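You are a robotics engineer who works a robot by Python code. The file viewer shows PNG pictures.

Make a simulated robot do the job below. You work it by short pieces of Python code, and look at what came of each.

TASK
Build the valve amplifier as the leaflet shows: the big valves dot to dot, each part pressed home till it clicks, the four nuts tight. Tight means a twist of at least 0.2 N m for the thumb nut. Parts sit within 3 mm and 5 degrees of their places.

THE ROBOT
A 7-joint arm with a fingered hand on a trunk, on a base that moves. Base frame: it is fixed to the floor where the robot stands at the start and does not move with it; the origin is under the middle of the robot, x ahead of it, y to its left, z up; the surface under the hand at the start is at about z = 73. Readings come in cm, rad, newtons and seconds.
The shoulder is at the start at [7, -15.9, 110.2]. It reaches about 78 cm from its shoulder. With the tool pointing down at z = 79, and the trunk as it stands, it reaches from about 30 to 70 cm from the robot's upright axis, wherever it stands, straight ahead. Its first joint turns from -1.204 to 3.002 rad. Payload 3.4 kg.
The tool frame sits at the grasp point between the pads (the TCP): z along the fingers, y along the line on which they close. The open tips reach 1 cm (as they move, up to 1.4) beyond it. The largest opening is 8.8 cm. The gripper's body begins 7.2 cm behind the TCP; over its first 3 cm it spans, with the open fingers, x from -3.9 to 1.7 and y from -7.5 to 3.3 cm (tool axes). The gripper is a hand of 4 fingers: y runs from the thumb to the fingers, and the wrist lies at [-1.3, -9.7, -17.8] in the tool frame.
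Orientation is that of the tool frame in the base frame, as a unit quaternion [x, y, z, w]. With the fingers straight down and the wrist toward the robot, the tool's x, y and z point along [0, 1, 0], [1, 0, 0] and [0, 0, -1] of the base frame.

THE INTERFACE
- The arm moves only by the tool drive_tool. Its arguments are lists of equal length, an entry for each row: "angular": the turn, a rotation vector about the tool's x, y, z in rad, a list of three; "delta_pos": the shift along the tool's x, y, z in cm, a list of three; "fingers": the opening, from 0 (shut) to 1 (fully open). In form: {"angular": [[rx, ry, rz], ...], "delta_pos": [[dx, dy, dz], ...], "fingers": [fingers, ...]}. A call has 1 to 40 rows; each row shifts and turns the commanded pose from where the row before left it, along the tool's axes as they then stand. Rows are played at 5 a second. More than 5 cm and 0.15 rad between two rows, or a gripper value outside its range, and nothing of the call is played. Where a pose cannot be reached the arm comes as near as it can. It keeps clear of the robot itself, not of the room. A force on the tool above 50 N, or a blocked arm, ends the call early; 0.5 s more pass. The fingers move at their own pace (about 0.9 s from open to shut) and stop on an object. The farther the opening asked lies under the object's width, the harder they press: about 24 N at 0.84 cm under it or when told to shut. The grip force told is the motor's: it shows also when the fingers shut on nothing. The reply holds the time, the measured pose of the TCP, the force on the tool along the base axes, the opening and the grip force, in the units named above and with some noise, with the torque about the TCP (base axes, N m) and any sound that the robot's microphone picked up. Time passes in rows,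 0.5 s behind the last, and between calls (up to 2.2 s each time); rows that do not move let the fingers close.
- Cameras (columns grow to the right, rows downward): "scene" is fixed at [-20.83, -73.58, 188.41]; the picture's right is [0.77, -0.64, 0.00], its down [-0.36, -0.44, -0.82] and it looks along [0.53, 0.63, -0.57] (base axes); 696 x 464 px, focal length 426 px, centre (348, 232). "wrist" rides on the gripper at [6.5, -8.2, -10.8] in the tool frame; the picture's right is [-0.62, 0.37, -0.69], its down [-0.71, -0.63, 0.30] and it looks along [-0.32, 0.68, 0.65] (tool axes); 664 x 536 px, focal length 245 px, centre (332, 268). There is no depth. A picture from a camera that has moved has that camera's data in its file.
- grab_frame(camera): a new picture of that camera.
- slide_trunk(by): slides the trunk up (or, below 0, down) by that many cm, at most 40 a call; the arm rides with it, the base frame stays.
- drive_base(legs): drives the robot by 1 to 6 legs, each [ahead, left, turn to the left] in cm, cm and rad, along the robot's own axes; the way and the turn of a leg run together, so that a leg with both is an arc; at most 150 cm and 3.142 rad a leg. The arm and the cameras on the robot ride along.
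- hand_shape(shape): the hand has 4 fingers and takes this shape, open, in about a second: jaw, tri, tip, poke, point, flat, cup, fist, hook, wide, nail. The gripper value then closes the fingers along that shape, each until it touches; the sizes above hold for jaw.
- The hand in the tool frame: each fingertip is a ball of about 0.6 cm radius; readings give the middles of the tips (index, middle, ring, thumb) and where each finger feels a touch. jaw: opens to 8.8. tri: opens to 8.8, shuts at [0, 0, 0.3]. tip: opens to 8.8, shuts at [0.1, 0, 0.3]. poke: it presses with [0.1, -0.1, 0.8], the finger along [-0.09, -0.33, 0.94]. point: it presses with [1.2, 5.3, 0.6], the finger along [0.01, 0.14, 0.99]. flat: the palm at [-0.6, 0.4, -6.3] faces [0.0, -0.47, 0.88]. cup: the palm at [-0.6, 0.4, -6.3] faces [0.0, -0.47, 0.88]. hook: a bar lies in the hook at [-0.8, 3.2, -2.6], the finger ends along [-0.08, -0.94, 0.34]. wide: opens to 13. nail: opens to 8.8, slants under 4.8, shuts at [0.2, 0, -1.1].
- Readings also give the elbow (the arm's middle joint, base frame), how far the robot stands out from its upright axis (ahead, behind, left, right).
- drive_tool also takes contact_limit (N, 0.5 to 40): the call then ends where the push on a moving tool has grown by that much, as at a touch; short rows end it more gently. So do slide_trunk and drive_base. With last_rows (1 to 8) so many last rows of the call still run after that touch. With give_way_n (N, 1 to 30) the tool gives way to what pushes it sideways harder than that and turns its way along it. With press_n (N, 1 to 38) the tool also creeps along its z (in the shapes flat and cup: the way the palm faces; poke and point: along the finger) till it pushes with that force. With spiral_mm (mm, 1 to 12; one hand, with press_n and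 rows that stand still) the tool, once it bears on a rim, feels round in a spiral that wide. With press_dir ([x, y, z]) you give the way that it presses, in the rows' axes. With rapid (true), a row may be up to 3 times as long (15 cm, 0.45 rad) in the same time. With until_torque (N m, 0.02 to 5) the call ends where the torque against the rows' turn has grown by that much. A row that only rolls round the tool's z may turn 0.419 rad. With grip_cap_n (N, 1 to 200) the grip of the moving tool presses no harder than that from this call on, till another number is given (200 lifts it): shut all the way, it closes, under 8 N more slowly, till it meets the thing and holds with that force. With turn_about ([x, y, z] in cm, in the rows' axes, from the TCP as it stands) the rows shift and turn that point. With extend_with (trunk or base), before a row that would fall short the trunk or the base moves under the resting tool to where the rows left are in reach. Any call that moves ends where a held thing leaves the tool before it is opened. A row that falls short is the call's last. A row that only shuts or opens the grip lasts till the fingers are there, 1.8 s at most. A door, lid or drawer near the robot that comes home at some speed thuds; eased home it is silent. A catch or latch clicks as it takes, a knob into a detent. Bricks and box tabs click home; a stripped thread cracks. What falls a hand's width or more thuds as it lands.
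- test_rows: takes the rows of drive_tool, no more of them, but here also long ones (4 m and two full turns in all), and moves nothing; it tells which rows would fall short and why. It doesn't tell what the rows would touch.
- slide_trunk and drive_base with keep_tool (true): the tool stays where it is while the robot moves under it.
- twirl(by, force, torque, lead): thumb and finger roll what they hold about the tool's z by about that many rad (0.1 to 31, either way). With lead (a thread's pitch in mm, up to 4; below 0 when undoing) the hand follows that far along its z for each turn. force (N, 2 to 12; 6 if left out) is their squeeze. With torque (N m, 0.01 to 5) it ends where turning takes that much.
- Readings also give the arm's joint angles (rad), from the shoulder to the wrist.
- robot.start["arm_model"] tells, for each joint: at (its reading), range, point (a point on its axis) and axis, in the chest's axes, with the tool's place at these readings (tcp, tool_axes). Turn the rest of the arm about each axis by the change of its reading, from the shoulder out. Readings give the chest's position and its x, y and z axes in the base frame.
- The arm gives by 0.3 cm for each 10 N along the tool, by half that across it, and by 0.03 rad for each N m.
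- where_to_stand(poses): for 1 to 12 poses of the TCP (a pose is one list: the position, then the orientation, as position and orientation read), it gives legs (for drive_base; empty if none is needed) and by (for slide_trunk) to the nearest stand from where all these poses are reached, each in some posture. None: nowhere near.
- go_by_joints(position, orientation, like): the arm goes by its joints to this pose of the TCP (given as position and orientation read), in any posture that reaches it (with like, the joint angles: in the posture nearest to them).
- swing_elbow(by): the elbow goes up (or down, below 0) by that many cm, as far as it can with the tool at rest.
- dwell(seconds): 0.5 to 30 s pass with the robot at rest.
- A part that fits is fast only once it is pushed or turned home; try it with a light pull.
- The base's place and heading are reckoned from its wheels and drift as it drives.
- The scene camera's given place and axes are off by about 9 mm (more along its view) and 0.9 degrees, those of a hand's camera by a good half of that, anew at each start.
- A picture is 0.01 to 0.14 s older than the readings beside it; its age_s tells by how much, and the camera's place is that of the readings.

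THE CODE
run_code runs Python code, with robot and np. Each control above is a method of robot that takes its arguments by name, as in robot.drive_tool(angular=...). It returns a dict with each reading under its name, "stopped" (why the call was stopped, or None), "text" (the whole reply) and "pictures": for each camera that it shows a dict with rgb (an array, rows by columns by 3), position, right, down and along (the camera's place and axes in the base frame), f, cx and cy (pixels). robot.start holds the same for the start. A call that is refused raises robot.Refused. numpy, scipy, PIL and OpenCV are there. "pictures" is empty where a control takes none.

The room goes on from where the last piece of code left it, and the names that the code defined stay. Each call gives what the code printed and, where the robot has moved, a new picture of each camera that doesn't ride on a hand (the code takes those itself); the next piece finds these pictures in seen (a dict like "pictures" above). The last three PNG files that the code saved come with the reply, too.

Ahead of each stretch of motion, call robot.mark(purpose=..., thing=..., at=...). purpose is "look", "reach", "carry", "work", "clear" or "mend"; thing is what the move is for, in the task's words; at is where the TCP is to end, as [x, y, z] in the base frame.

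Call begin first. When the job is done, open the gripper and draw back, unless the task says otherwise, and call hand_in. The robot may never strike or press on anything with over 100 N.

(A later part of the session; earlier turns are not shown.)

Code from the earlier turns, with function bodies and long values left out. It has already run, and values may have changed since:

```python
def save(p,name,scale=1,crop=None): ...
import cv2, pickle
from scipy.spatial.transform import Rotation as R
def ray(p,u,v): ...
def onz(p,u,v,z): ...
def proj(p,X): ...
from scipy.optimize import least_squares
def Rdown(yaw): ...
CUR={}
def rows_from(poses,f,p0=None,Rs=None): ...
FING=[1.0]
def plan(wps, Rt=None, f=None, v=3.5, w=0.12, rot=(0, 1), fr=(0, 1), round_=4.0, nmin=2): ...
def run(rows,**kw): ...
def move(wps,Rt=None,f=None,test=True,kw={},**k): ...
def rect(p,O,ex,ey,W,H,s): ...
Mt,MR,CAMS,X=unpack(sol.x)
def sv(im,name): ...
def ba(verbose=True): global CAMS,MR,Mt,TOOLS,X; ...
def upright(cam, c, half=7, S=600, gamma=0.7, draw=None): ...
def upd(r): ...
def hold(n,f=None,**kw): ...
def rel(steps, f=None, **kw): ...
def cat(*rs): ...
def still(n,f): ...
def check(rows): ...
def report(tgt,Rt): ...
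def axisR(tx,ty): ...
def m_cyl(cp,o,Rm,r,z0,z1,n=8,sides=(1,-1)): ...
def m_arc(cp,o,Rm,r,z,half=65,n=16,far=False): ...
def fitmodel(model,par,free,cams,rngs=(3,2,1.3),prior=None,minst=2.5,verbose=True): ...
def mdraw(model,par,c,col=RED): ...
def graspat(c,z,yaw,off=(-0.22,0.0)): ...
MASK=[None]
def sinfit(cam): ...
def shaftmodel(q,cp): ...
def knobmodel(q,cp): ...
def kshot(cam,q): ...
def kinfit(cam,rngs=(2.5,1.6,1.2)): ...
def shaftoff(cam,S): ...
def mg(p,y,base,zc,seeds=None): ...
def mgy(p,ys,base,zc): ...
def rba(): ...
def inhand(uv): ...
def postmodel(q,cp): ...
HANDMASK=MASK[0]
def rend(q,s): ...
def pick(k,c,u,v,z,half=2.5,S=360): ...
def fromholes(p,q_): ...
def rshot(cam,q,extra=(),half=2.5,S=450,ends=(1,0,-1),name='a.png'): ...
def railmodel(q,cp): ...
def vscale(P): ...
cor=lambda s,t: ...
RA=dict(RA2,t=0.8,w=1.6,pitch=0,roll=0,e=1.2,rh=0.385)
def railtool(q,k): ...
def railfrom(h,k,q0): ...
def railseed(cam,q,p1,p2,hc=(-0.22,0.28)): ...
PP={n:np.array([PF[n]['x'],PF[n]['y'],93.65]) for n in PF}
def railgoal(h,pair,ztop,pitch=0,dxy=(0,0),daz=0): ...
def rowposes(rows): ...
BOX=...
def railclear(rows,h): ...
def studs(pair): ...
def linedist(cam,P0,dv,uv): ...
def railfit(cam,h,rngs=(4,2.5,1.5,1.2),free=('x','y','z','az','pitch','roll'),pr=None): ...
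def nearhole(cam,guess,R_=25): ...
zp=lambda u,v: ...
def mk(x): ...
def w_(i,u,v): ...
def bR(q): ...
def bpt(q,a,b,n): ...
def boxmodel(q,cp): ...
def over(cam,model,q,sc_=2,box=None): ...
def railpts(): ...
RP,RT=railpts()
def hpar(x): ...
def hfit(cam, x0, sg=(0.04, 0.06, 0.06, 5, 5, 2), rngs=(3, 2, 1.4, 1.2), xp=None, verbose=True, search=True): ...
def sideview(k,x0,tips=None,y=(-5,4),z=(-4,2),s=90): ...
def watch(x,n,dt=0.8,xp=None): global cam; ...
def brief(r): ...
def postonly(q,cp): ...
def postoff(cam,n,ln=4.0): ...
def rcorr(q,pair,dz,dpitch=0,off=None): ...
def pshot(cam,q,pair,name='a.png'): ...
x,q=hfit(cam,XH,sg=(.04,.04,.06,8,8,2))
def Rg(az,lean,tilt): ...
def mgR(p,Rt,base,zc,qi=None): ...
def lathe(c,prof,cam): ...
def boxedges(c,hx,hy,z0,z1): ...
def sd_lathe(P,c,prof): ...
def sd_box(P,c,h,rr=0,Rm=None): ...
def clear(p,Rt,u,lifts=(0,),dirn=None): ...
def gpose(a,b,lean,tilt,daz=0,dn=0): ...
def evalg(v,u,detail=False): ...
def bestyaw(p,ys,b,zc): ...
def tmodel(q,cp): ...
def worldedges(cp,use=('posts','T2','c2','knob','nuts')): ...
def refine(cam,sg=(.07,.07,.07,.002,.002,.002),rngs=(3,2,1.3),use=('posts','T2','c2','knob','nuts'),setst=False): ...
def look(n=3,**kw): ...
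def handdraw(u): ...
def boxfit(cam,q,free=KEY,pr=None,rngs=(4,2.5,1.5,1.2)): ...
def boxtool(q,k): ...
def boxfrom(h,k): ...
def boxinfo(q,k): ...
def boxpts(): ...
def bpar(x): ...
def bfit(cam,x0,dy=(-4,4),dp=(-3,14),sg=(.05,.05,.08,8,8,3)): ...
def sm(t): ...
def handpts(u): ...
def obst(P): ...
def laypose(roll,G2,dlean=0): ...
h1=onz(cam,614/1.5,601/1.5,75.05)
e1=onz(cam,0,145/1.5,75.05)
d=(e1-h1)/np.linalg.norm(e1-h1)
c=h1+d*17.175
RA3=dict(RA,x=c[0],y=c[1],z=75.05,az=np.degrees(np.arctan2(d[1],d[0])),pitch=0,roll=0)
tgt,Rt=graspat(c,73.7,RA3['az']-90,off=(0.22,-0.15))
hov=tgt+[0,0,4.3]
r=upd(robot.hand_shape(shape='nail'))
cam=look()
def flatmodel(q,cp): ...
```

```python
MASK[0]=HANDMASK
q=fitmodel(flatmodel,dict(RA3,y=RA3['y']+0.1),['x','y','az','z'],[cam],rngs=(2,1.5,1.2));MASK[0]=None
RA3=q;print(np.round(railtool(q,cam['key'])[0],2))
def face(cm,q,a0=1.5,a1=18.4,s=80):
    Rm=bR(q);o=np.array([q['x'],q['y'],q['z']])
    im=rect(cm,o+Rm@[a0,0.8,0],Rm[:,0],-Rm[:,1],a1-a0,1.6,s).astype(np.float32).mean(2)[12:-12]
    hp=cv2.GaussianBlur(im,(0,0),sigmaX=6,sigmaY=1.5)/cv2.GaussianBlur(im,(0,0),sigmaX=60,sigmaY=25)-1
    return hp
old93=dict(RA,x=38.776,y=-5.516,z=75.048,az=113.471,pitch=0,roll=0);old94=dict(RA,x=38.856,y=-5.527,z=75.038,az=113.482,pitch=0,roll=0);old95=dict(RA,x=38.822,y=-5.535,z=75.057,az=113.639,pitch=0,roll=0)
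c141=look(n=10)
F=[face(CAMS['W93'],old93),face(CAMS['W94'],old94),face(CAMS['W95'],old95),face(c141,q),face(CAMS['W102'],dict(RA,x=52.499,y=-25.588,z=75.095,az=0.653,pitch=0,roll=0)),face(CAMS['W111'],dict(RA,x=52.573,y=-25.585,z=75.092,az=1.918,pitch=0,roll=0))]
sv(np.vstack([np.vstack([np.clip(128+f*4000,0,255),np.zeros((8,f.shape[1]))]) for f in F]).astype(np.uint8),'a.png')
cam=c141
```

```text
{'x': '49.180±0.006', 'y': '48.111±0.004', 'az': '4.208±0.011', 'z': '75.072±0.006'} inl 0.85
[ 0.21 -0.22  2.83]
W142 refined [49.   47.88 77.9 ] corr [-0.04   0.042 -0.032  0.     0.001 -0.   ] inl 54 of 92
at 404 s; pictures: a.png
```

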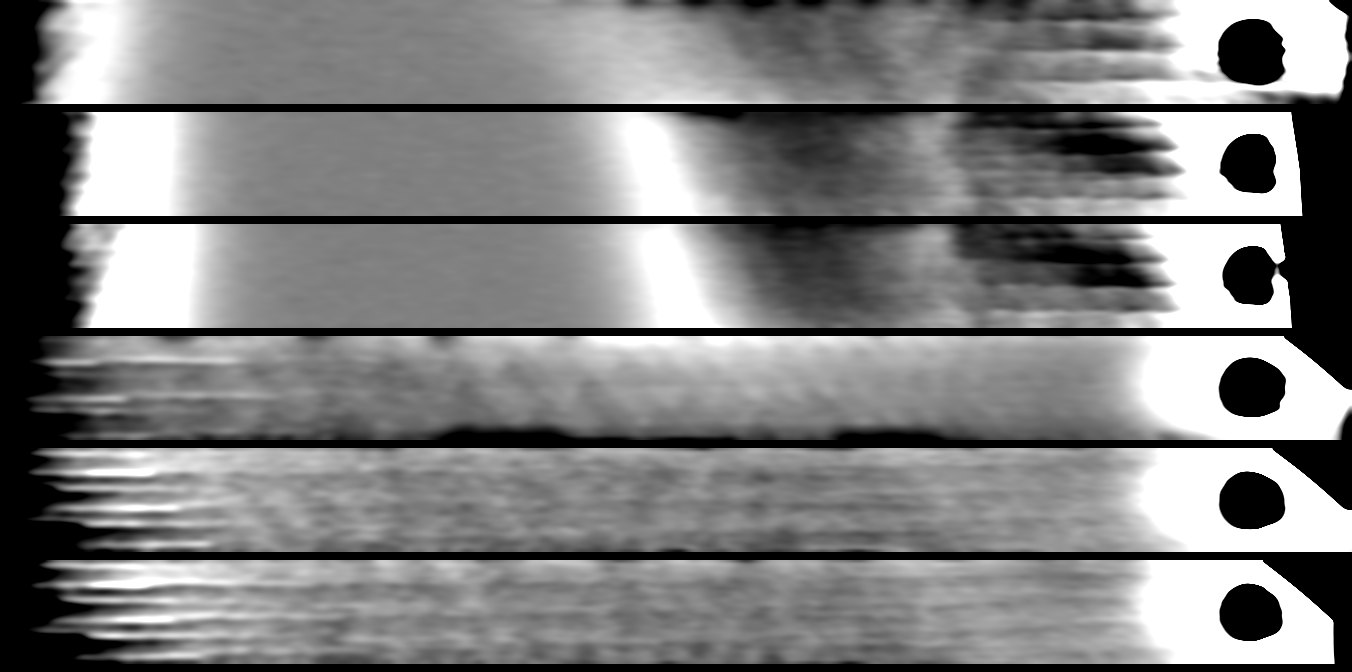

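```python
import matplotlib
matplotlib.use('Agg')
```

```text
Traceback (most recent call last):
  File "code186", line 1, in <module>
    import matplotlib
ModuleNotFoundError: No module named 'matplotlib'
at 404 s; pictures: none, as the robot has not moved
```

```python
def face2(cm,q,a0,a1,s=110):
    Rm=bR(q);o=np.array([q['x'],q['y'],q['z']])
    im=rect(cm,o+Rm@[a0,0.9,0],Rm[:,0],-Rm[:,1],a1-a0,1.8,s).astype(np.float32).mean(2)
    return np.clip(128+1500*(cv2.GaussianBlur(im,(0,0),sigmaX=10,sigmaY=1)/cv2.GaussianBlur(im,(0,0),sigmaX=10,sigmaY=12)-1),0,255)
c99=CAMS['W99'];c99['key']='W99'
x99,q99=hfit(c99,[-0.2,-0.25,0.22,-6.5,-1,0],sg=(.2,.08,.08,8,8,3))
c98=CAMS['W98'];c98['key']='W98'
x98,q98=hfit(c98,[-0.5,-0.17,0.15,-17,-2.5,0],sg=(.2,.08,.08,8,8,3))
q97=dict(RA,x=38.933,y=-5.527,z=77.468,az=114.963,pitch=1.142,roll=0)
L=[('A old W97',CAMS['W97'],q97),('A old W98',c98,q98),('A old W99',c99,q99),('A old W94',CAMS['W94'],old94),('A now',c141,RA3),('A now W140',CAMS['W140'],RA3),('B W102',CAMS['W102'],dict(RA,x=52.499,y=-25.588,z=75.095,az=0.653,pitch=0,roll=0))]
rows=[]
for n,cm,qq in L:
    im=face2(cm,qq,-3,9).astype(np.uint8);im=cv2.cvtColor(im,cv2.COLOR_GRAY2RGB);cv2.putText(im,n,(1100,30),0,0.8,(255,0,0),2);rows.append(im)
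sv(np.vstack(rows),'a.png')
```

```text
W99 in hand [-0.28 -0.28  0.2  -6.86 -0.61 -0.76] inl 0.70 ends [34.48 31.63 95.57] [68.4  26.23 95.6 ]
W98 in hand [ -0.54  -0.17   0.13 -17.21  -2.66   2.27] inl 0.56 ends [34.45 24.03 94.65] [67.25 33.96 96.91]
at 404 s; pictures: a.png
```

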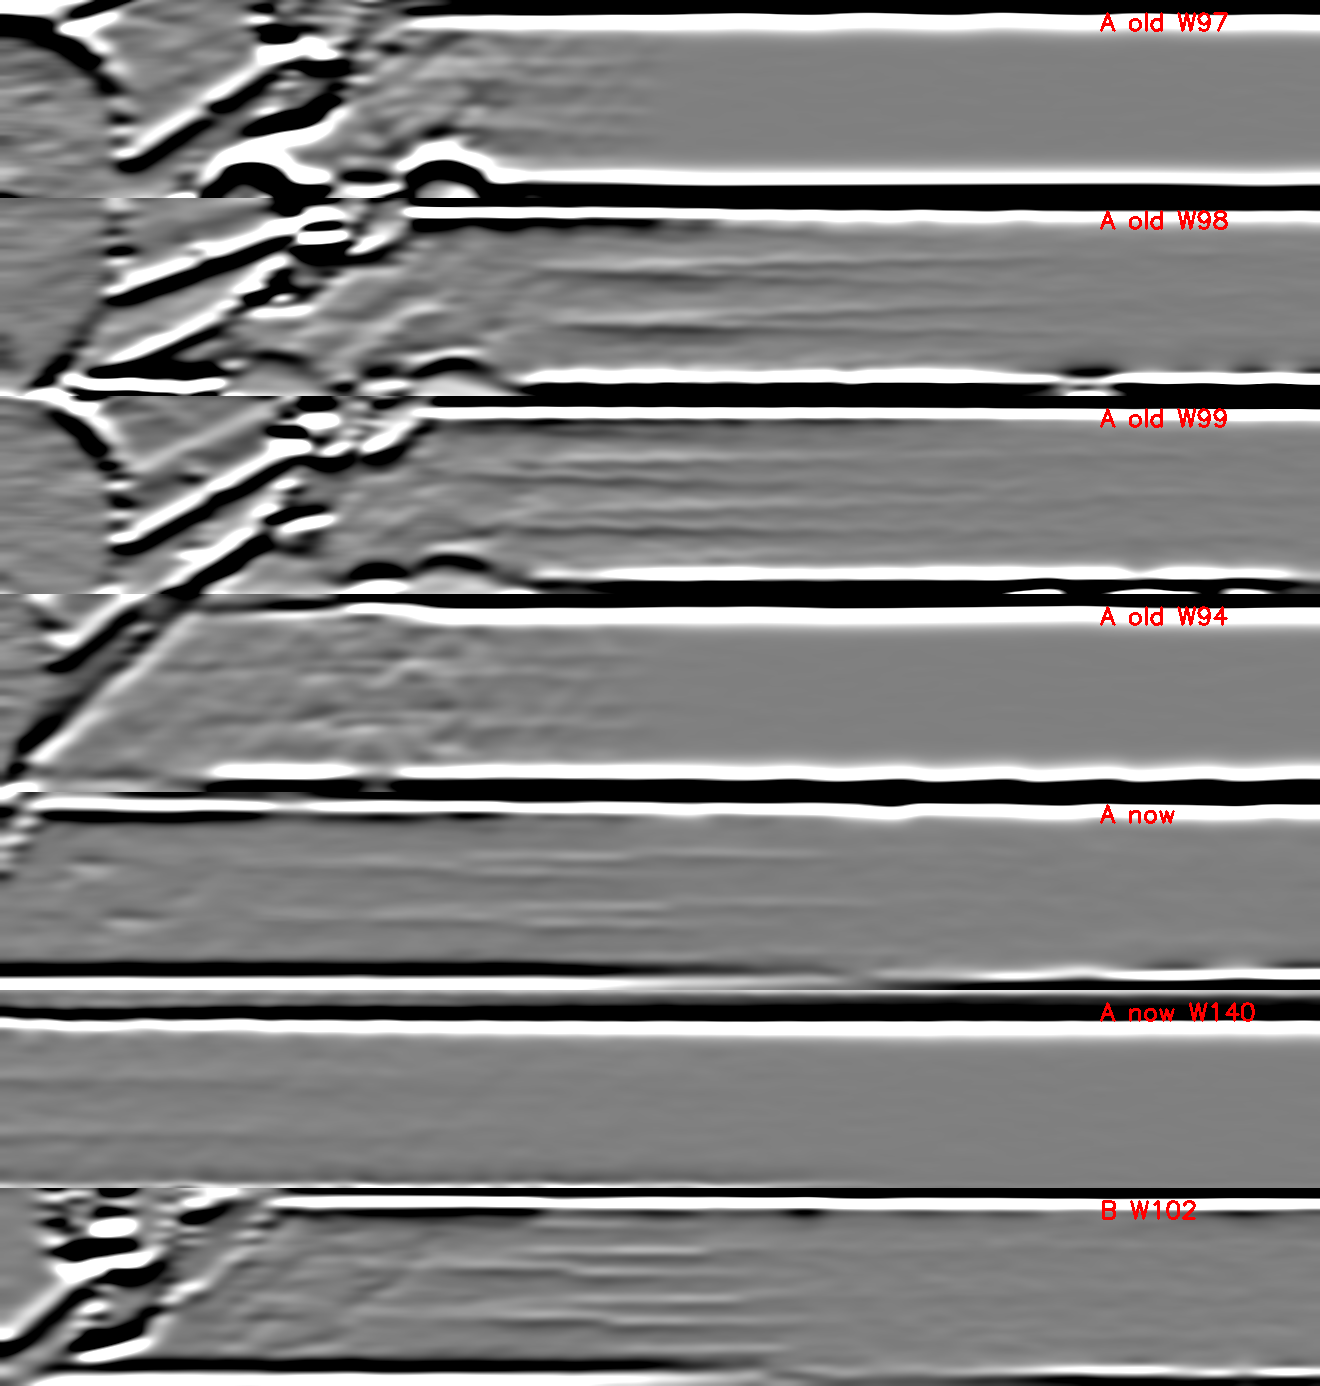

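```python
p=CUR['p'].copy();d=CUR['R']@np.array([-0.07,-0.08,0]);d[2]=0;Rt=Rdown(RA3['az']-90)
zs=[0.3,0.7,1.2,1.8,2.5,3.1,3.6,3.9,4.1]
rows=rows_from([(p+d-[0,0,z],Rt) for z in zs],[0.6,0.25]+[0.25]*7);check(rows)
r=run(rows);print(r['fingertips'])
r=hold(3,press_n=3.5);print(r['fingertips'])
cam=look()
MASK[0]=HANDMASK
q=fitmodel(flatmodel,RA3,['x','y','az','z'],[cam],rngs=(3,2,1.3),prior=dict(x=.03,z=.03));MASK[0]=None
print(np.round(railtool(q,cam['key'])[0],2))
sv(upright(cam,CUR['p']+[0,0,1.0],half=3,S=700,draw=mdraw(flatmodel,q,cam))[0],'b.png')
```

```text
stopped: None 406.5 [48.82, 47.99, 73.7] F [-1.0, 0.1, 1.5] T [0.0, -0.02, 0.01] w 2.21 g 0.0 ['touch: [[0.53, 1.36, -0.48], -, -, -]']
[[0.21, 1.74, -1.12], [-0.69, -0.24, -3.92], [-2.14, -0.59, -4.7], [0.15, -1.68, -1.18]]
stopped: None 407.4 [48.83, 48.02, 73.69] F [1.1, -0.3, 3.4] T [-0.05, -0.02, 0.02] w 2.2 g 0.0 ['mean force: [0.59, -0.09, 2.74]', 'touch: [[0.55, 1.46, -0.5], -, -, -]']
[[0.21, 1.74, -1.12], [-0.69, -0.24, -3.92], [-2.14, -0.59, -4.7], [0.18, -1.87, -1.17]]
W143 refined [48.92 47.91 73.75] corr [ 0.024  0.005  0.031  0.    -0.     0.001] inl 33 of 54
{'x': '49.272±0.056', 'y': '48.171±0.022', 'az': '4.148±0.015', 'z': '75.088±0.022'} inl 0.66
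[ 0.37 -0.23 -1.34]
at 407 s; pictures: scene, b.png
```

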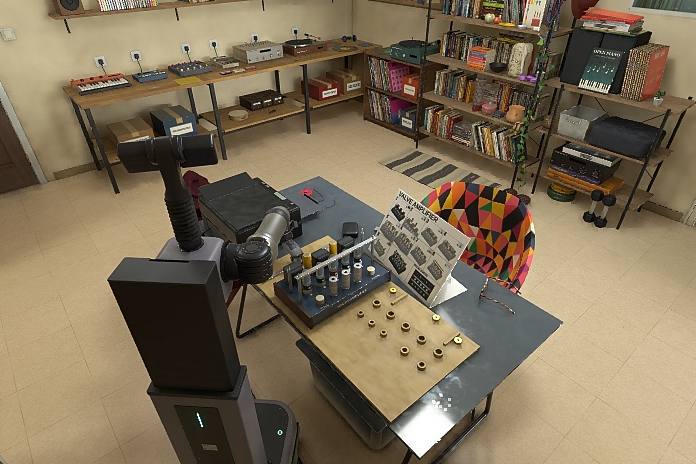

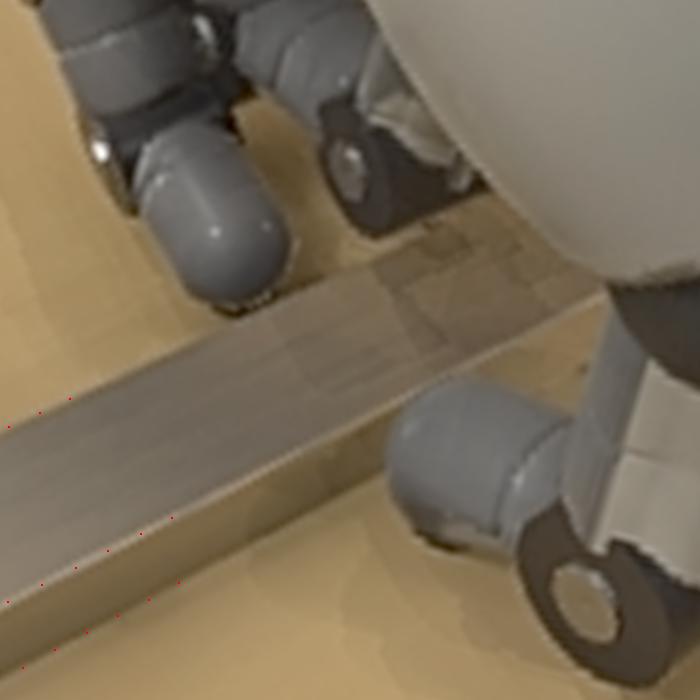

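```python
r=run(dict(angular=[[-0.035,0,0],[0,0,0],[0,0,0]],delta_pos=[[0,0,0.06],[0,0,0],[0,0,0]],fingers=[0.25]*3),press_n=3.5);print(r['fingertips'])
r=hold(3,0.0,grip_cap_n=6,press_n=3.0);print(r['fingertips'])
cam=look()
t,Rt=TOOLS[cam['key']];xg=(Rt.T@(np.array([RA3['x'],RA3['y'],RA3['z']])-t));print(np.round(xg,2))
XP=np.array([xg[0],-0.18,xg[2],0,0,0]);x0,q=hfit(cam,XP,sg=(.04,.08,.05,3,3,4))
sv(upright(cam,CUR['p']+[0,0,1.0],half=3,S=700,draw=mdraw(flatmodel,q,cam))[0],'b.png')
robot.mark(purpose='carry',thing='rail',at=[51.0,28.9,91.15])
r=rel([(0,0,0.3),(0,0,0.5),(0,0,0.6)]);print(r['fingertips'])
cam=look();x,q=hfit(cam,x0,sg=(.04,.08,.1,8,8,4))
r=hold(3)
cam=look();x,q=hfit(cam,x0,sg=(.04,.08,.1,8,8,4))
rshot(cam,q,ends=(0.7,0,-1))
```

```text
stopped: None 408.2 [48.79, 48.02, 73.6] F [-0.4, 0.2, 5.6] T [-0.06, -0.03, 0.0] w 2.19 g 0.2 ['mean force: [0.73, 0.16, 4.42]', 'touch: [[0.49, 1.44, -0.43], -, -, -]']
[[0.23, 1.73, -1.01], [-0.69, -0.24, -3.92], [-2.14, -0.59, -4.7], [0.21, -1.68, -1.22]]
stopped: None 409.5 [48.69, 48.0, 73.75] F [-1.1, 0.5, 3.3] T [0.02, -0.04, 0.01] w 1.37 g 5.6 ['mean force: [-0.53, -0.82, 3.08]', 'touch: [[0.28, 0.76, -0.89], -, -, [0.23, -1.13, -0.96]]']
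[[0.35, 1.12, -1.12], [-0.79, -0.23, -4.37], [-2.03, -0.58, -4.98], [0.18, -1.47, -1.17]]
W144 refined [48.9  47.87 73.65] corr [ 0.068 -0.043 -0.091 -0.002 -0.001  0.   ] inl 36 of 64
[ 0.29 -0.17 -1.43]
W144 in hand [ 0.28 -0.23 -1.48  1.69  2.04  1.75] inl 0.58 ends [32.02 47.4  75.71] [66.31 48.93 74.55]
stopped: None 410.6 [48.69, 47.99, 74.89] F [0.6, -0.1, -0.6] T [-0.03, -0.02, -0.03] w 1.24 g 5.9 ['touch: [[0.17, 0.73, -0.96], -, -, [0.09, -0.82, -1.04]]']
[[0.35, 1.12, -1.12], [-0.71, -0.22, -4.84], [-2.15, -0.4, -5.48], [0.18, -1.47, -1.17]]
W145 refined [48.87 47.86 74.84] corr [ 0.025 -0.053 -0.095 -0.004 -0.001 -0.001] inl 37 of 74
W145 in hand [ 0.27 -0.44 -1.66  1.57  3.68  1.  ] inl 0.59 ends [31.98 47.62 77.56] [66.23 49.15 75.41]
stopped: None 411.2 [48.7, 48.0, 74.89] F [0.4, 0.6, -1.4] T [0.02, 0.0, 0.03] w 1.2 g 6.4 ['mean force: [0.33, -0.13, -1.22]', 'touch: [[0.2, 0.68, -1.0], -, -, [0.09, -0.93, -0.98]]']
W146 refined [48.88 47.87 74.85] corr [ 0.024 -0.053 -0.082 -0.004 -0.002  0.   ] inl 32 of 72
W146 in hand [ 0.27 -0.36 -1.55  2.09  4.02  2.16] inl 0.62 ends [32.   47.69 77.55] [66.25 48.93 75.22]
at 411 s; pictures: scene, b.png, a.png
```

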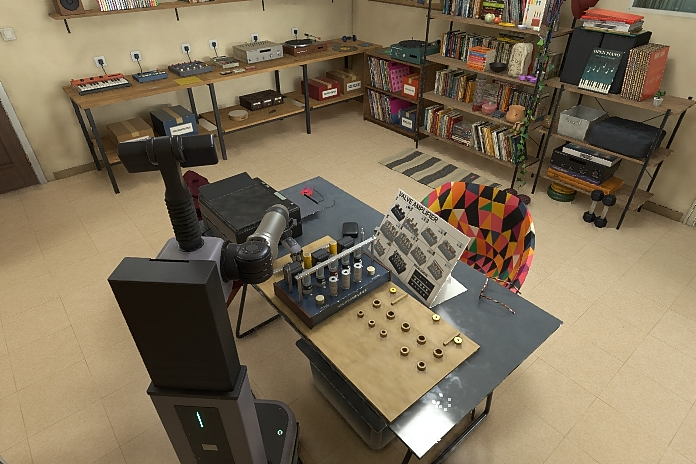

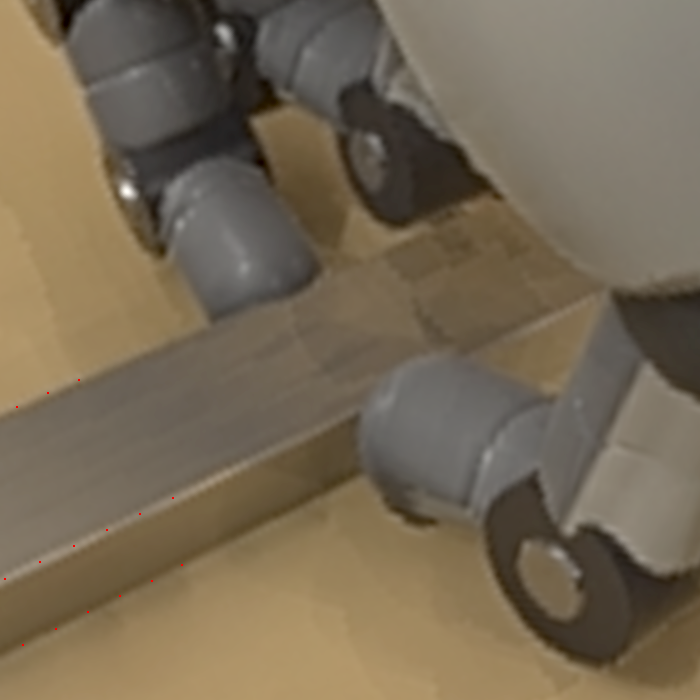

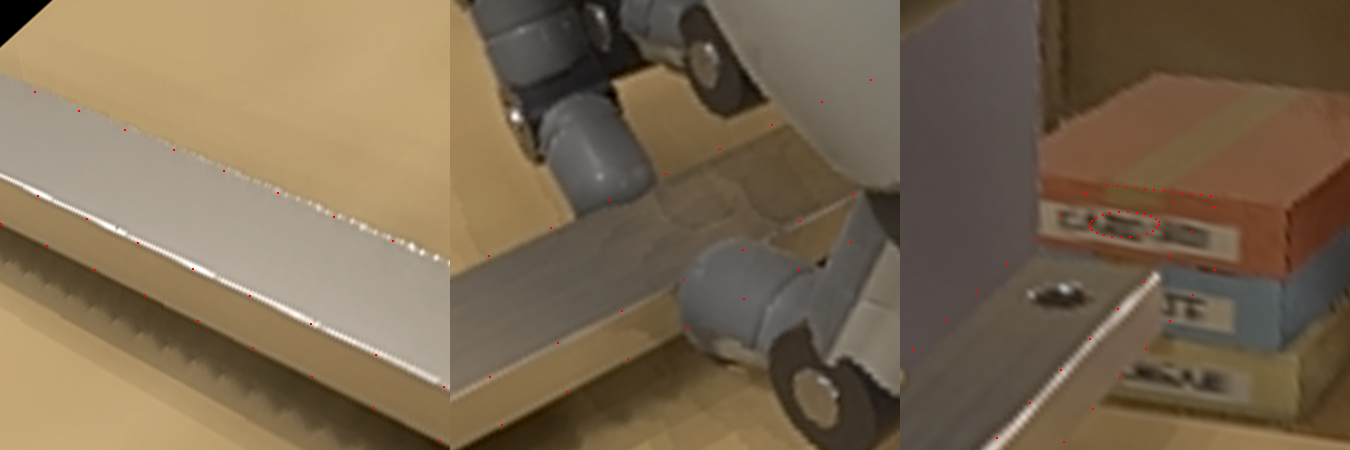

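```python
_,v2=upright(cam,rend(q,-1),half=2.5,S=450);o,dd=ray(v2,1058-900,295);ph=proj(cam,o+dd*25)
def seedhole(cam,x,ph):
    t,Rt=TOOLS[cam['key']]
    def f(v):
        o,Rm=hpar(np.r_[x[:3],v,x[5]]);return proj(cam,t+Rt@(o-Rm[:,0]*17.175))-ph
    s=least_squares(f,x[3:5]);return np.r_[x[:3],s.x,x[5]]
for k in ('W144','W145','W146'):
    c=CAMS[k];c['key']=k
    x,q=hfit(c,seedhole(c,np.array([0.3,-0.18,-1.33,0,0,2.]),ph) if k!='W144' else np.array([0.3,-0.18,-1.37,0,0,2.]),sg=(.04,.06,.08,8,8,4),search=False,rngs=(4,3,2,1.4,1.2))
rshot(cam,q,ends=(0.7,0,-1))
```

```text
W144 in hand [ 0.29 -0.17 -1.38  0.09 -0.17  0.15] inl 0.72 ends [32.05 46.84 74.96] [66.31 49.37 75.1 ]
W145 in hand [ 0.3  -0.21 -1.33  0.25  1.82  0.95] inl 0.73 ends [32.02 46.96 76.7 ] [66.27 49.33 75.63]
W146 in hand [ 0.3  -0.2  -1.31  0.35  1.61  1.28] inl 0.66 ends [32.03 46.97 76.62] [66.29 49.31 75.69]
at 411 s; pictures: a.png
```

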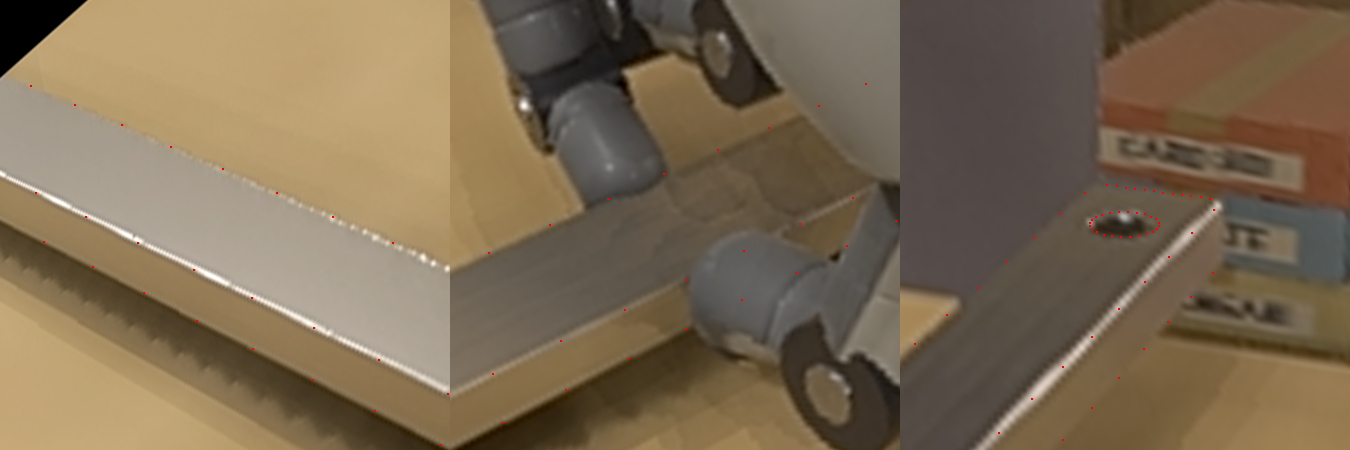

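```python
XH=np.array([0.3,-0.2,-1.31,0.3,1.7,1.0]);HR=hpar(XH+[0,0,0.02,0,0.6,0])
hov,Rt=railgoal(HR,'B',95.7,pitch=0)
BOX2=[b for b in BOX if b[2]!='robot'];_B=BOX;BOX=BOX2+[((-25,-5,60),(22,45,140),'robot')]
rows=plan([(49.4,46.5,96.0),(hov[0],hov[1]+2.5,95.6),hov],Rt,None,v=2.7,round_=7,rot=(0.05,0.7));railclear(rows,HR);check(rows)
r=run(rows);print(r['fingertips'],r['joint angles'])
cam=look();report(hov,Rt)
x,q=hfit(cam,XH+[0,0,0.02,0,0.6,0],sg=(.03,.05,.06,8,8,3),search=False,rngs=(5,3,2,1.4,1.2));print(PP['NB'],PP['FB'])
fs=pshot(cam,q,'B');save(cam,'b.png',1.5)
```

```text
17 {'chassis': (8.7, 2), 'shields': (10.7, 16), 'valves': (3.6, 16), 'nearposts': (1.1, 16), 'farposts': (1.1, 16), 'holders': (25.3, 16), 'leaflet': (3.4, 14), 'knobs': (14.7, 16), 'robot': (9.0, 0)}
stopped: None 415.0 [50.93, 28.88, 94.58] F [-0.4, 0.6, -0.8] T [-0.01, 0.0, 0.02] w 1.2 g 6.0 ['touch: [[0.2, 0.82, -0.89], -, -, [0.15, -0.94, -1.01]]']
[[0.35, 1.12, -1.12], [-0.71, -0.22, -4.84], [-2.15, -0.4, -5.48], [0.18, -1.47, -1.17]] [2.503, 0.614, 0.213, 1.813, 2.051, 1.511, -0.255]
W147 refined [50.97 28.73 94.55] corr [-0.071 -0.064 -0.048 -0.     0.    -0.001] inl 115 of 170
   err [ 0.01 -0.11  0.15] rot err [ 0.004 -0.    -0.004]
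W147 in hand [ 0.3  -0.2  -1.3   0.15  3.04  0.71] inl 0.67 ends [34.04 28.62 96.08] [68.38 29.28 95.64]
[34.02297654 28.71383384 93.65      ] [68.37317196 29.42736648 93.65      ]
FB off [ 0.083 -0.045] across (left +) 0.009 dz -0.11
NB off [0.006 0.014] across (left +) -0.011 dz 0.02
at 415 s; pictures: scene, a.png, b.png
```

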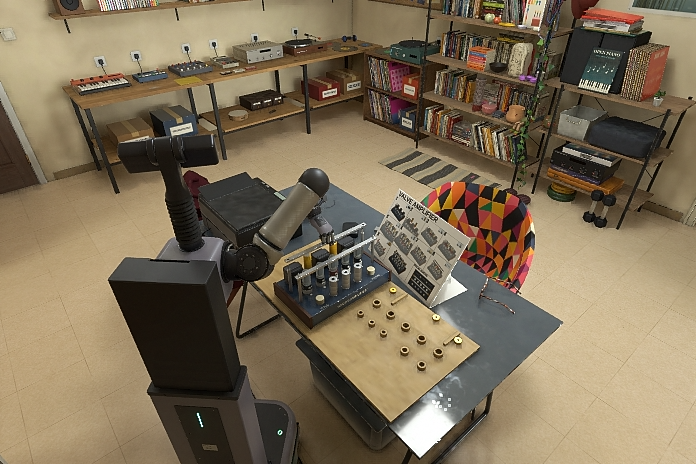

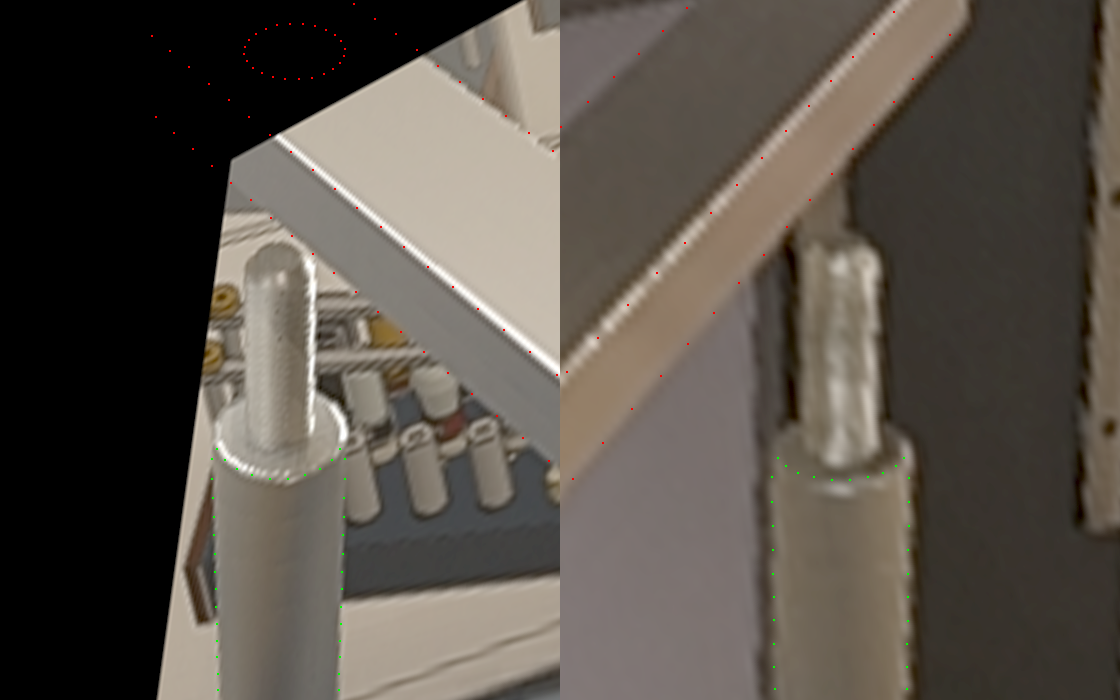

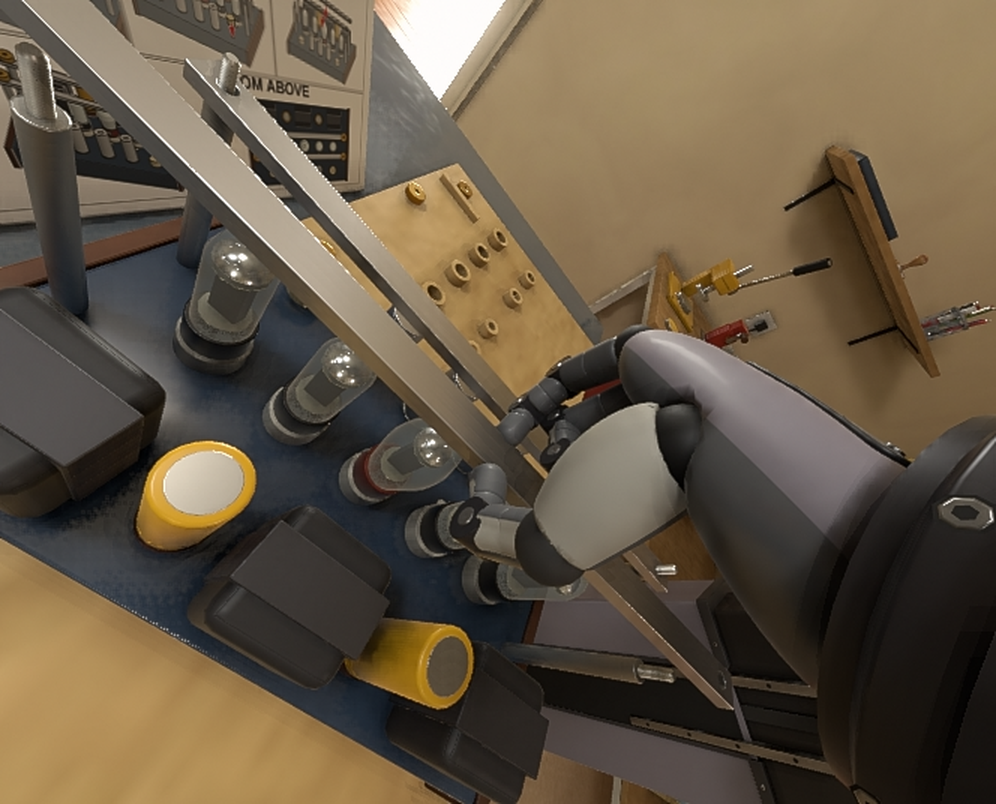

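```python
XH=x.copy()
OFF=dict(N=np.array([0.0,0.01]),F=np.array([0.02,0.0]))
tg,Rt=rcorr(q,'B',-1.13,dpitch=-1.15,off=OFF)
rows=plan([tg],Rt,None,v=0.5,nmin=4)
r=run(rows)
cam=look();report(tg,Rt);x,q=hfit(cam,XH+[0,0,0.005,0,0.4,0],sg=(.02,.04,.04,8,8,2),search=False,rngs=(4,2.5,1.6,1.2))
fs=pshot(cam,q,'B')
```

```text
shift [-0.002  0.124 -1.13 ] turn 0.06
stopped: None 416.3 [50.87, 28.86, 93.34] F [0.5, 0.4, -1.6] T [-0.03, -0.03, 0.0] w 1.2 g 5.9 ['touch: [[0.19, 0.74, -0.88], -, -, [0.01, -0.86, -0.98]]']
W148 refined [50.95 28.79 93.34] corr [-0.01   0.039 -0.043  0.001  0.    -0.001] inl 109 of 186
   err [-0.05 -0.07 -0.08] rot err [ 0.003 -0.    -0.002]
W148 in hand [ 0.3  -0.2  -1.31  0.1   3.12  0.65] inl 0.67 ends [33.99 28.68 94.56] [68.33 29.34 94.76]
FB off [ 0.047 -0.017] across (left +) 0.011 dz -0.02
NB off [-0.014  0.018] across (left +) -0.022 dz 0.03
at 416 s; pictures: scene, a.png
```

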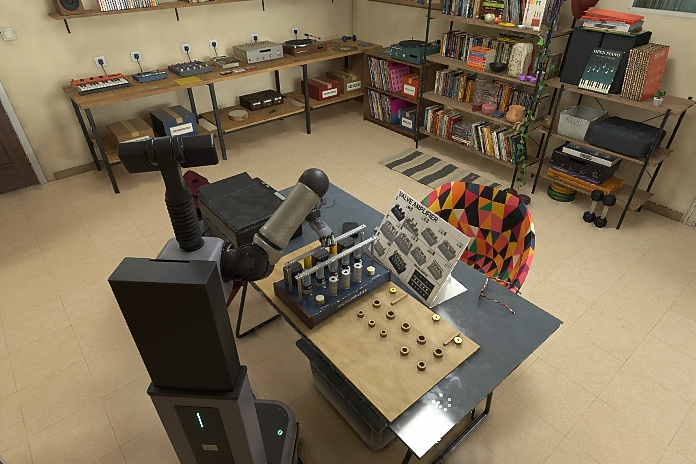

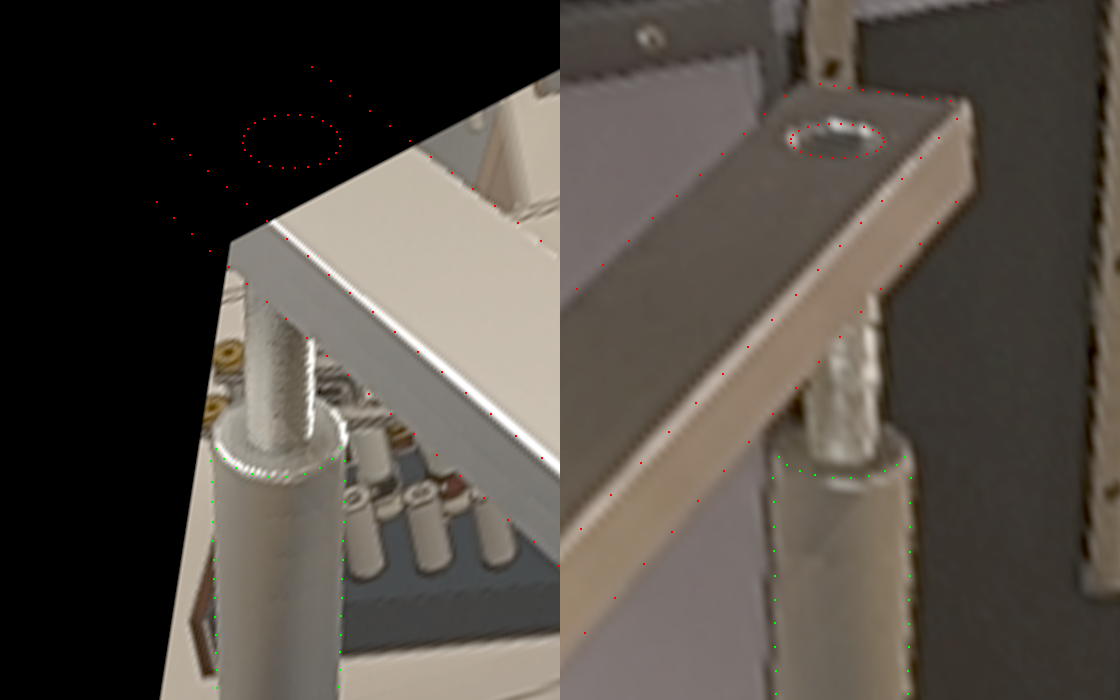

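```python
XH=x.copy();p=CUR['p'].copy()
r=run(rows_from([(p+[0.05,0.055,-z],CUR['R']) for z in (0.08,0.22,0.42,0.68,1.0)],[0]*5))
cam=look();x,q=hfit(cam,XH,sg=(.04,.04,.04,8,8,2),search=False,rngs=(5,3,2,1.3));print(r['fingertips'])
fs=pshot(cam,q,'B')
```

```text
stopped: None 417.8 [50.99, 29.0, 92.44] F [0.0, -0.3, -0.7] T [-0.01, 0.01, 0.01] w 1.19 g 5.9 ['touch: [[0.21, 0.72, -0.92], -, -, [0.1, -0.97, -1.04]]']
W149 refined [50.99 28.84 92.39] corr [-0.023 -0.067 -0.071  0.002 -0.    -0.001] inl 116 of 191
W149 in hand [ 0.3  -0.19 -1.31  0.01  3.44  0.91] inl 0.67 ends [34.03 28.69 93.72] [68.37 29.42 93.7 ]
[[0.35, 1.12, -1.12], [-0.71, -0.22, -4.84], [-2.15, -0.4, -5.48], [0.18, -1.47, -1.17]]
FB off [ 0.037 -0.019] across (left +) 0.005 dz -0.07
NB off [-0.007  0.021] across (left +) -0.022 dz 0.01
at 418 s; pictures: scene, a.png
```

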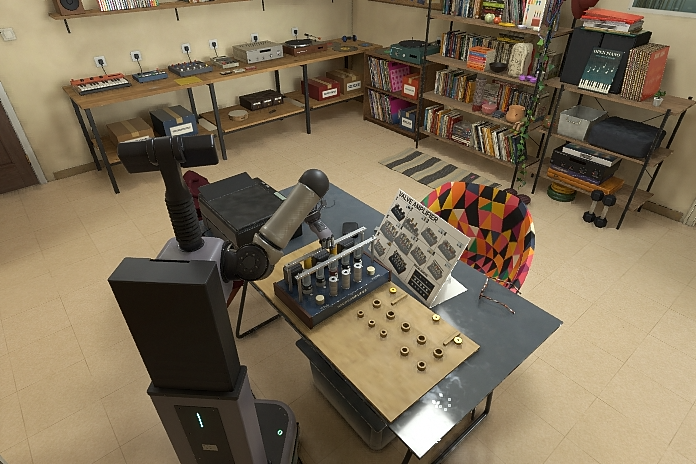

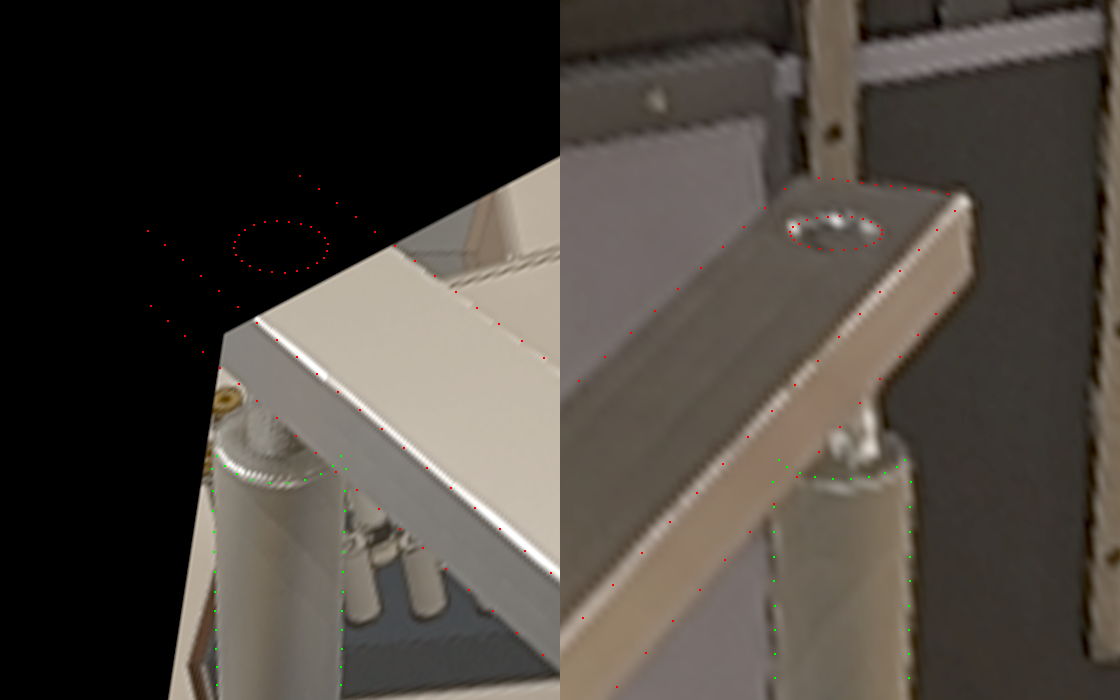

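```python
XH=x.copy();p=CUR['p'].copy()
r=run(rows_from([(p+[0,0,-z],CUR['R']) for z in (0.35,0.75,1.08,1.3)],[0]*4))
cam=look();x,q=hfit(cam,XH,sg=(.04,.04,.06,8,8,2),search=False,rngs=(5,3,2,1.3))
rshot(cam,q,ends=(0.8,0,-1))
B4=(-0.44,21.22,0.83);zc=CUR['r']['chest position'][2];print(zc)
def Rl(yaw,lean=0):
    # tool down with its back leaning toward the tool's +x by lean degrees
    return Rdown(yaw)@R.from_euler('y',-lean,degrees=True).as_matrix()
print(np.round(-Rl(0,8)[:,2],2))
qs=np.array([2.2,0.5,0.5,1.6,1.6,0.8,-1.2])
for n,P,ys in [('n4',(68.8,41.5,74),(-20,-10,0)),('FB',(68.4,29.4,93),(-40,-20,-10,0,20)),('FF',(68.5,23.3,93),(-40,-20,0,20)),('n1',(67.7,10,74),(-60,-40,-20,0,20)),('n2',(69.8,-10,74),(-60,-40,-20,0)),('n3',(67.7,-21.7,74),(-80,-60,-40,-20,0)),('NF',(34.2,22.5,93),(-160,-140,-120,-100,-80)),('NB',(34,28.7,93),(-160,-140,-120,-100,-80))]:
    print(n,[(y,round(float(mgR(P,Rdown(y),B4,zc,qs)),2)) for y in ys])
```

```text
stopped: None 419.0 [50.83, 28.97, 91.04] F [1.1, 0.4, 1.5] T [-0.04, -0.01, 0.02] w 1.2 g 5.7 ['touch: [[0.19, 0.57, -0.92], -, -, [0.11, -1.05, -1.1]]']
W150 refined [50.94 28.89 91.11] corr [-0.059 -0.025 -0.041 -0.     0.    -0.   ] inl 125 of 191
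W150 in hand [ 0.29 -0.19 -1.33  0.07  3.32 -0.22] inl 0.66 ends [33.98 28.75 92.41] [68.32 29.46 92.5 ]
112.0
[-0.    0.14  0.99]
n4 [(-20, 0.7), (-10, 0.82), (0, 0.9)]
FB [(-40, 0.67), (-20, 0.55), (-10, 0.49), (0, 0.44), (20, 0.37)]
FF [(-40, 0.5), (-20, 0.34), (0, 0.18), (20, 0.06)]
n1 [(-60, 1.09), (-40, 0.95), (-20, 0.81), (0, 0.66), (20, 0.64)]
n2 [(-60, -1.0), (-40, 0.37), (-20, 0.85), (0, 0.31)]
n3 [(-80, -1.0), (-60, -1.0), (-40, -1.0), (-20, -1.0), (0, -1.0)]
NF [(-160, -1.0), (-140, 0.09), (-120, 0.16), (-100, 0.07), (-80, -1.0)]
NB [(-160, 0.28), (-140, 0.35), (-120, 0.31), (-100, 0.25), (-80, 0.15)]
at 419 s; pictures: scene, a.png
```

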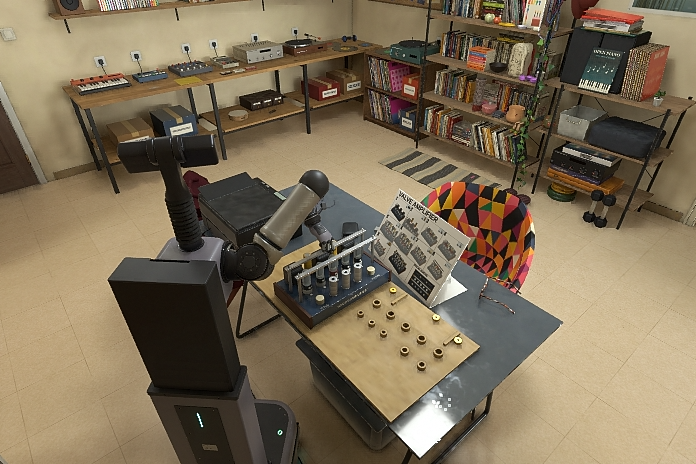

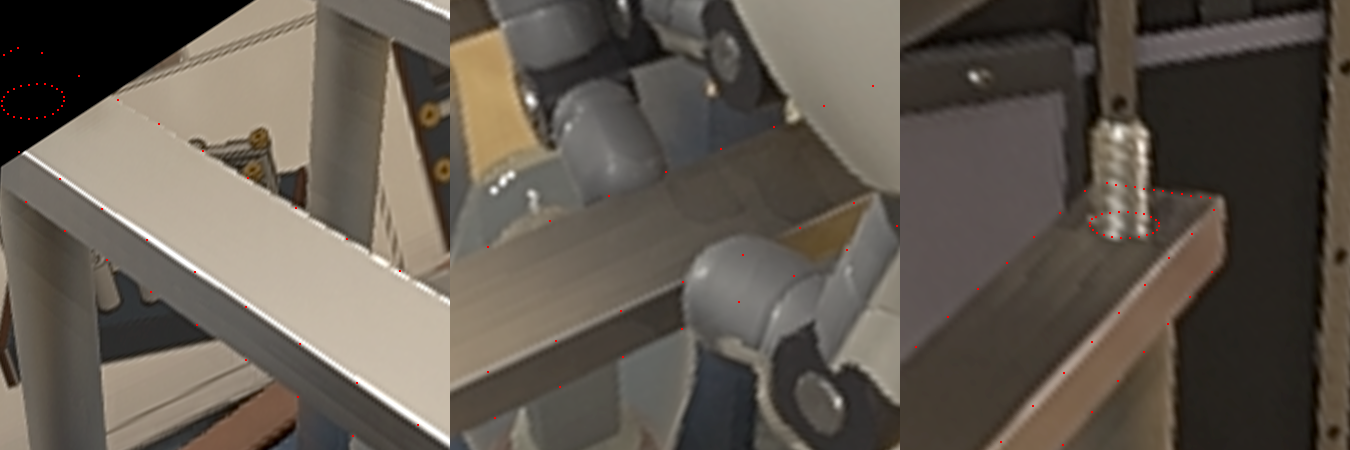

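```python
print('leaflet corner',onz(CAMS['W89'],437/1.5,413/1.5,73.3),X['n4'])
NOFF=np.array([0.2,-0.12,-1.15])
def nutpose(c,zc,Rt): return np.r_[c[0],c[1],zc]-Rt@NOFF
Rt=Rl(-10,8);tgt=nutpose(X['n4'],75.1,Rt)
robot.mark(purpose='clear',thing='rail',at=(CUR['p']+[0,0,4]).tolist())
FING[0]=0.3
rows=cat(still(1,0.3),plan([CUR['p']+[0,0,4.0]],None,0.3,v=2.0));r=run(rows)
robot.mark(purpose='reach',thing='thumb nut',at=tgt.tolist())
hov=tgt+[0,0.4,3.2]
r=move([(56,35,97),(67.5,44,95),hov],Rt,0.42,rot=(0.05,0.7),round_=7,w=0.14);print(r['fingertips'],r['joint angles'])
cam=look();report(hov,Rt);save(cam,'b.png',1.5)
def nutmodel(q,cp):
    o=np.array([q['x'],q['y'],q['z']]);Rm=axisR(q['tx'],q['ty'])   # o: middle of the top face
    return m_cyl(cp,o,Rm,1.29,-1.15,-0.2,n=6)+m_arc(cp,o,Rm,1.28,-1.33,half=70,n=16)+m_arc(cp,o,Rm,1.26,0,half=175,n=40)+m_arc(cp,o,Rm,0.33,0,half=170,n=20)
def nutfit(cam,q,free=('x','y'),rngs=(3,2,1.3),mask=None,**kw):
    MASK[0]=mask
    try: return fitmodel(nutmodel,q,list(free),[cam],rngs=rngs,**kw)
    finally: MASK[0]=None
q=nutfit(cam,dict(x=X['n4'][0],y=X['n4'][1],z=75.58,tx=0,ty=0))
sv(upright(cam,X['n4']+[0,0,1],half=3.5,S=800,draw=mdraw(nutmodel,q,cam))[0],'a.png')
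```

```text
leaflet corner [79.59988166 37.49010206 73.3       ] [68.75496383 41.51809972 75.58725211]
stopped: None 421.5 [50.81, 29.0, 95.02] F [-0.1, 0.4, 0.4] T [-0.02, -0.05, -0.01] w 2.66 g 0.0 []
stopped: None 425.8 [68.86, 41.55, 77.15] F [0.9, -0.5, 0.1] T [0.0, -0.03, 0.01] w 3.55 g 0.0 []
   rows 19 err [ 0.16 -0.1  -0.04] rot err [ 0.    -0.001  0.001]
[[0.13, 2.42, -1.06], [-0.66, -0.24, -4.01], [-2.11, -0.62, -4.67], [0.04, -2.48, -1.09]] [1.628, 0.449, 0.482, 0.827, 1.623, 0.853, -1.606]
W151 refined [69.01 41.5  77.15] corr [ 0.042  0.024 -0.007 -0.     0.     0.   ] inl 2 of 3
   err [ 0.2  -0.05 -0.04] rot err [-0.001 -0.001  0.002]
{'x': '68.814±0.010', 'y': '41.443±0.009'} inl 0.58
at 426 s; pictures: scene, b.png, a.png
```

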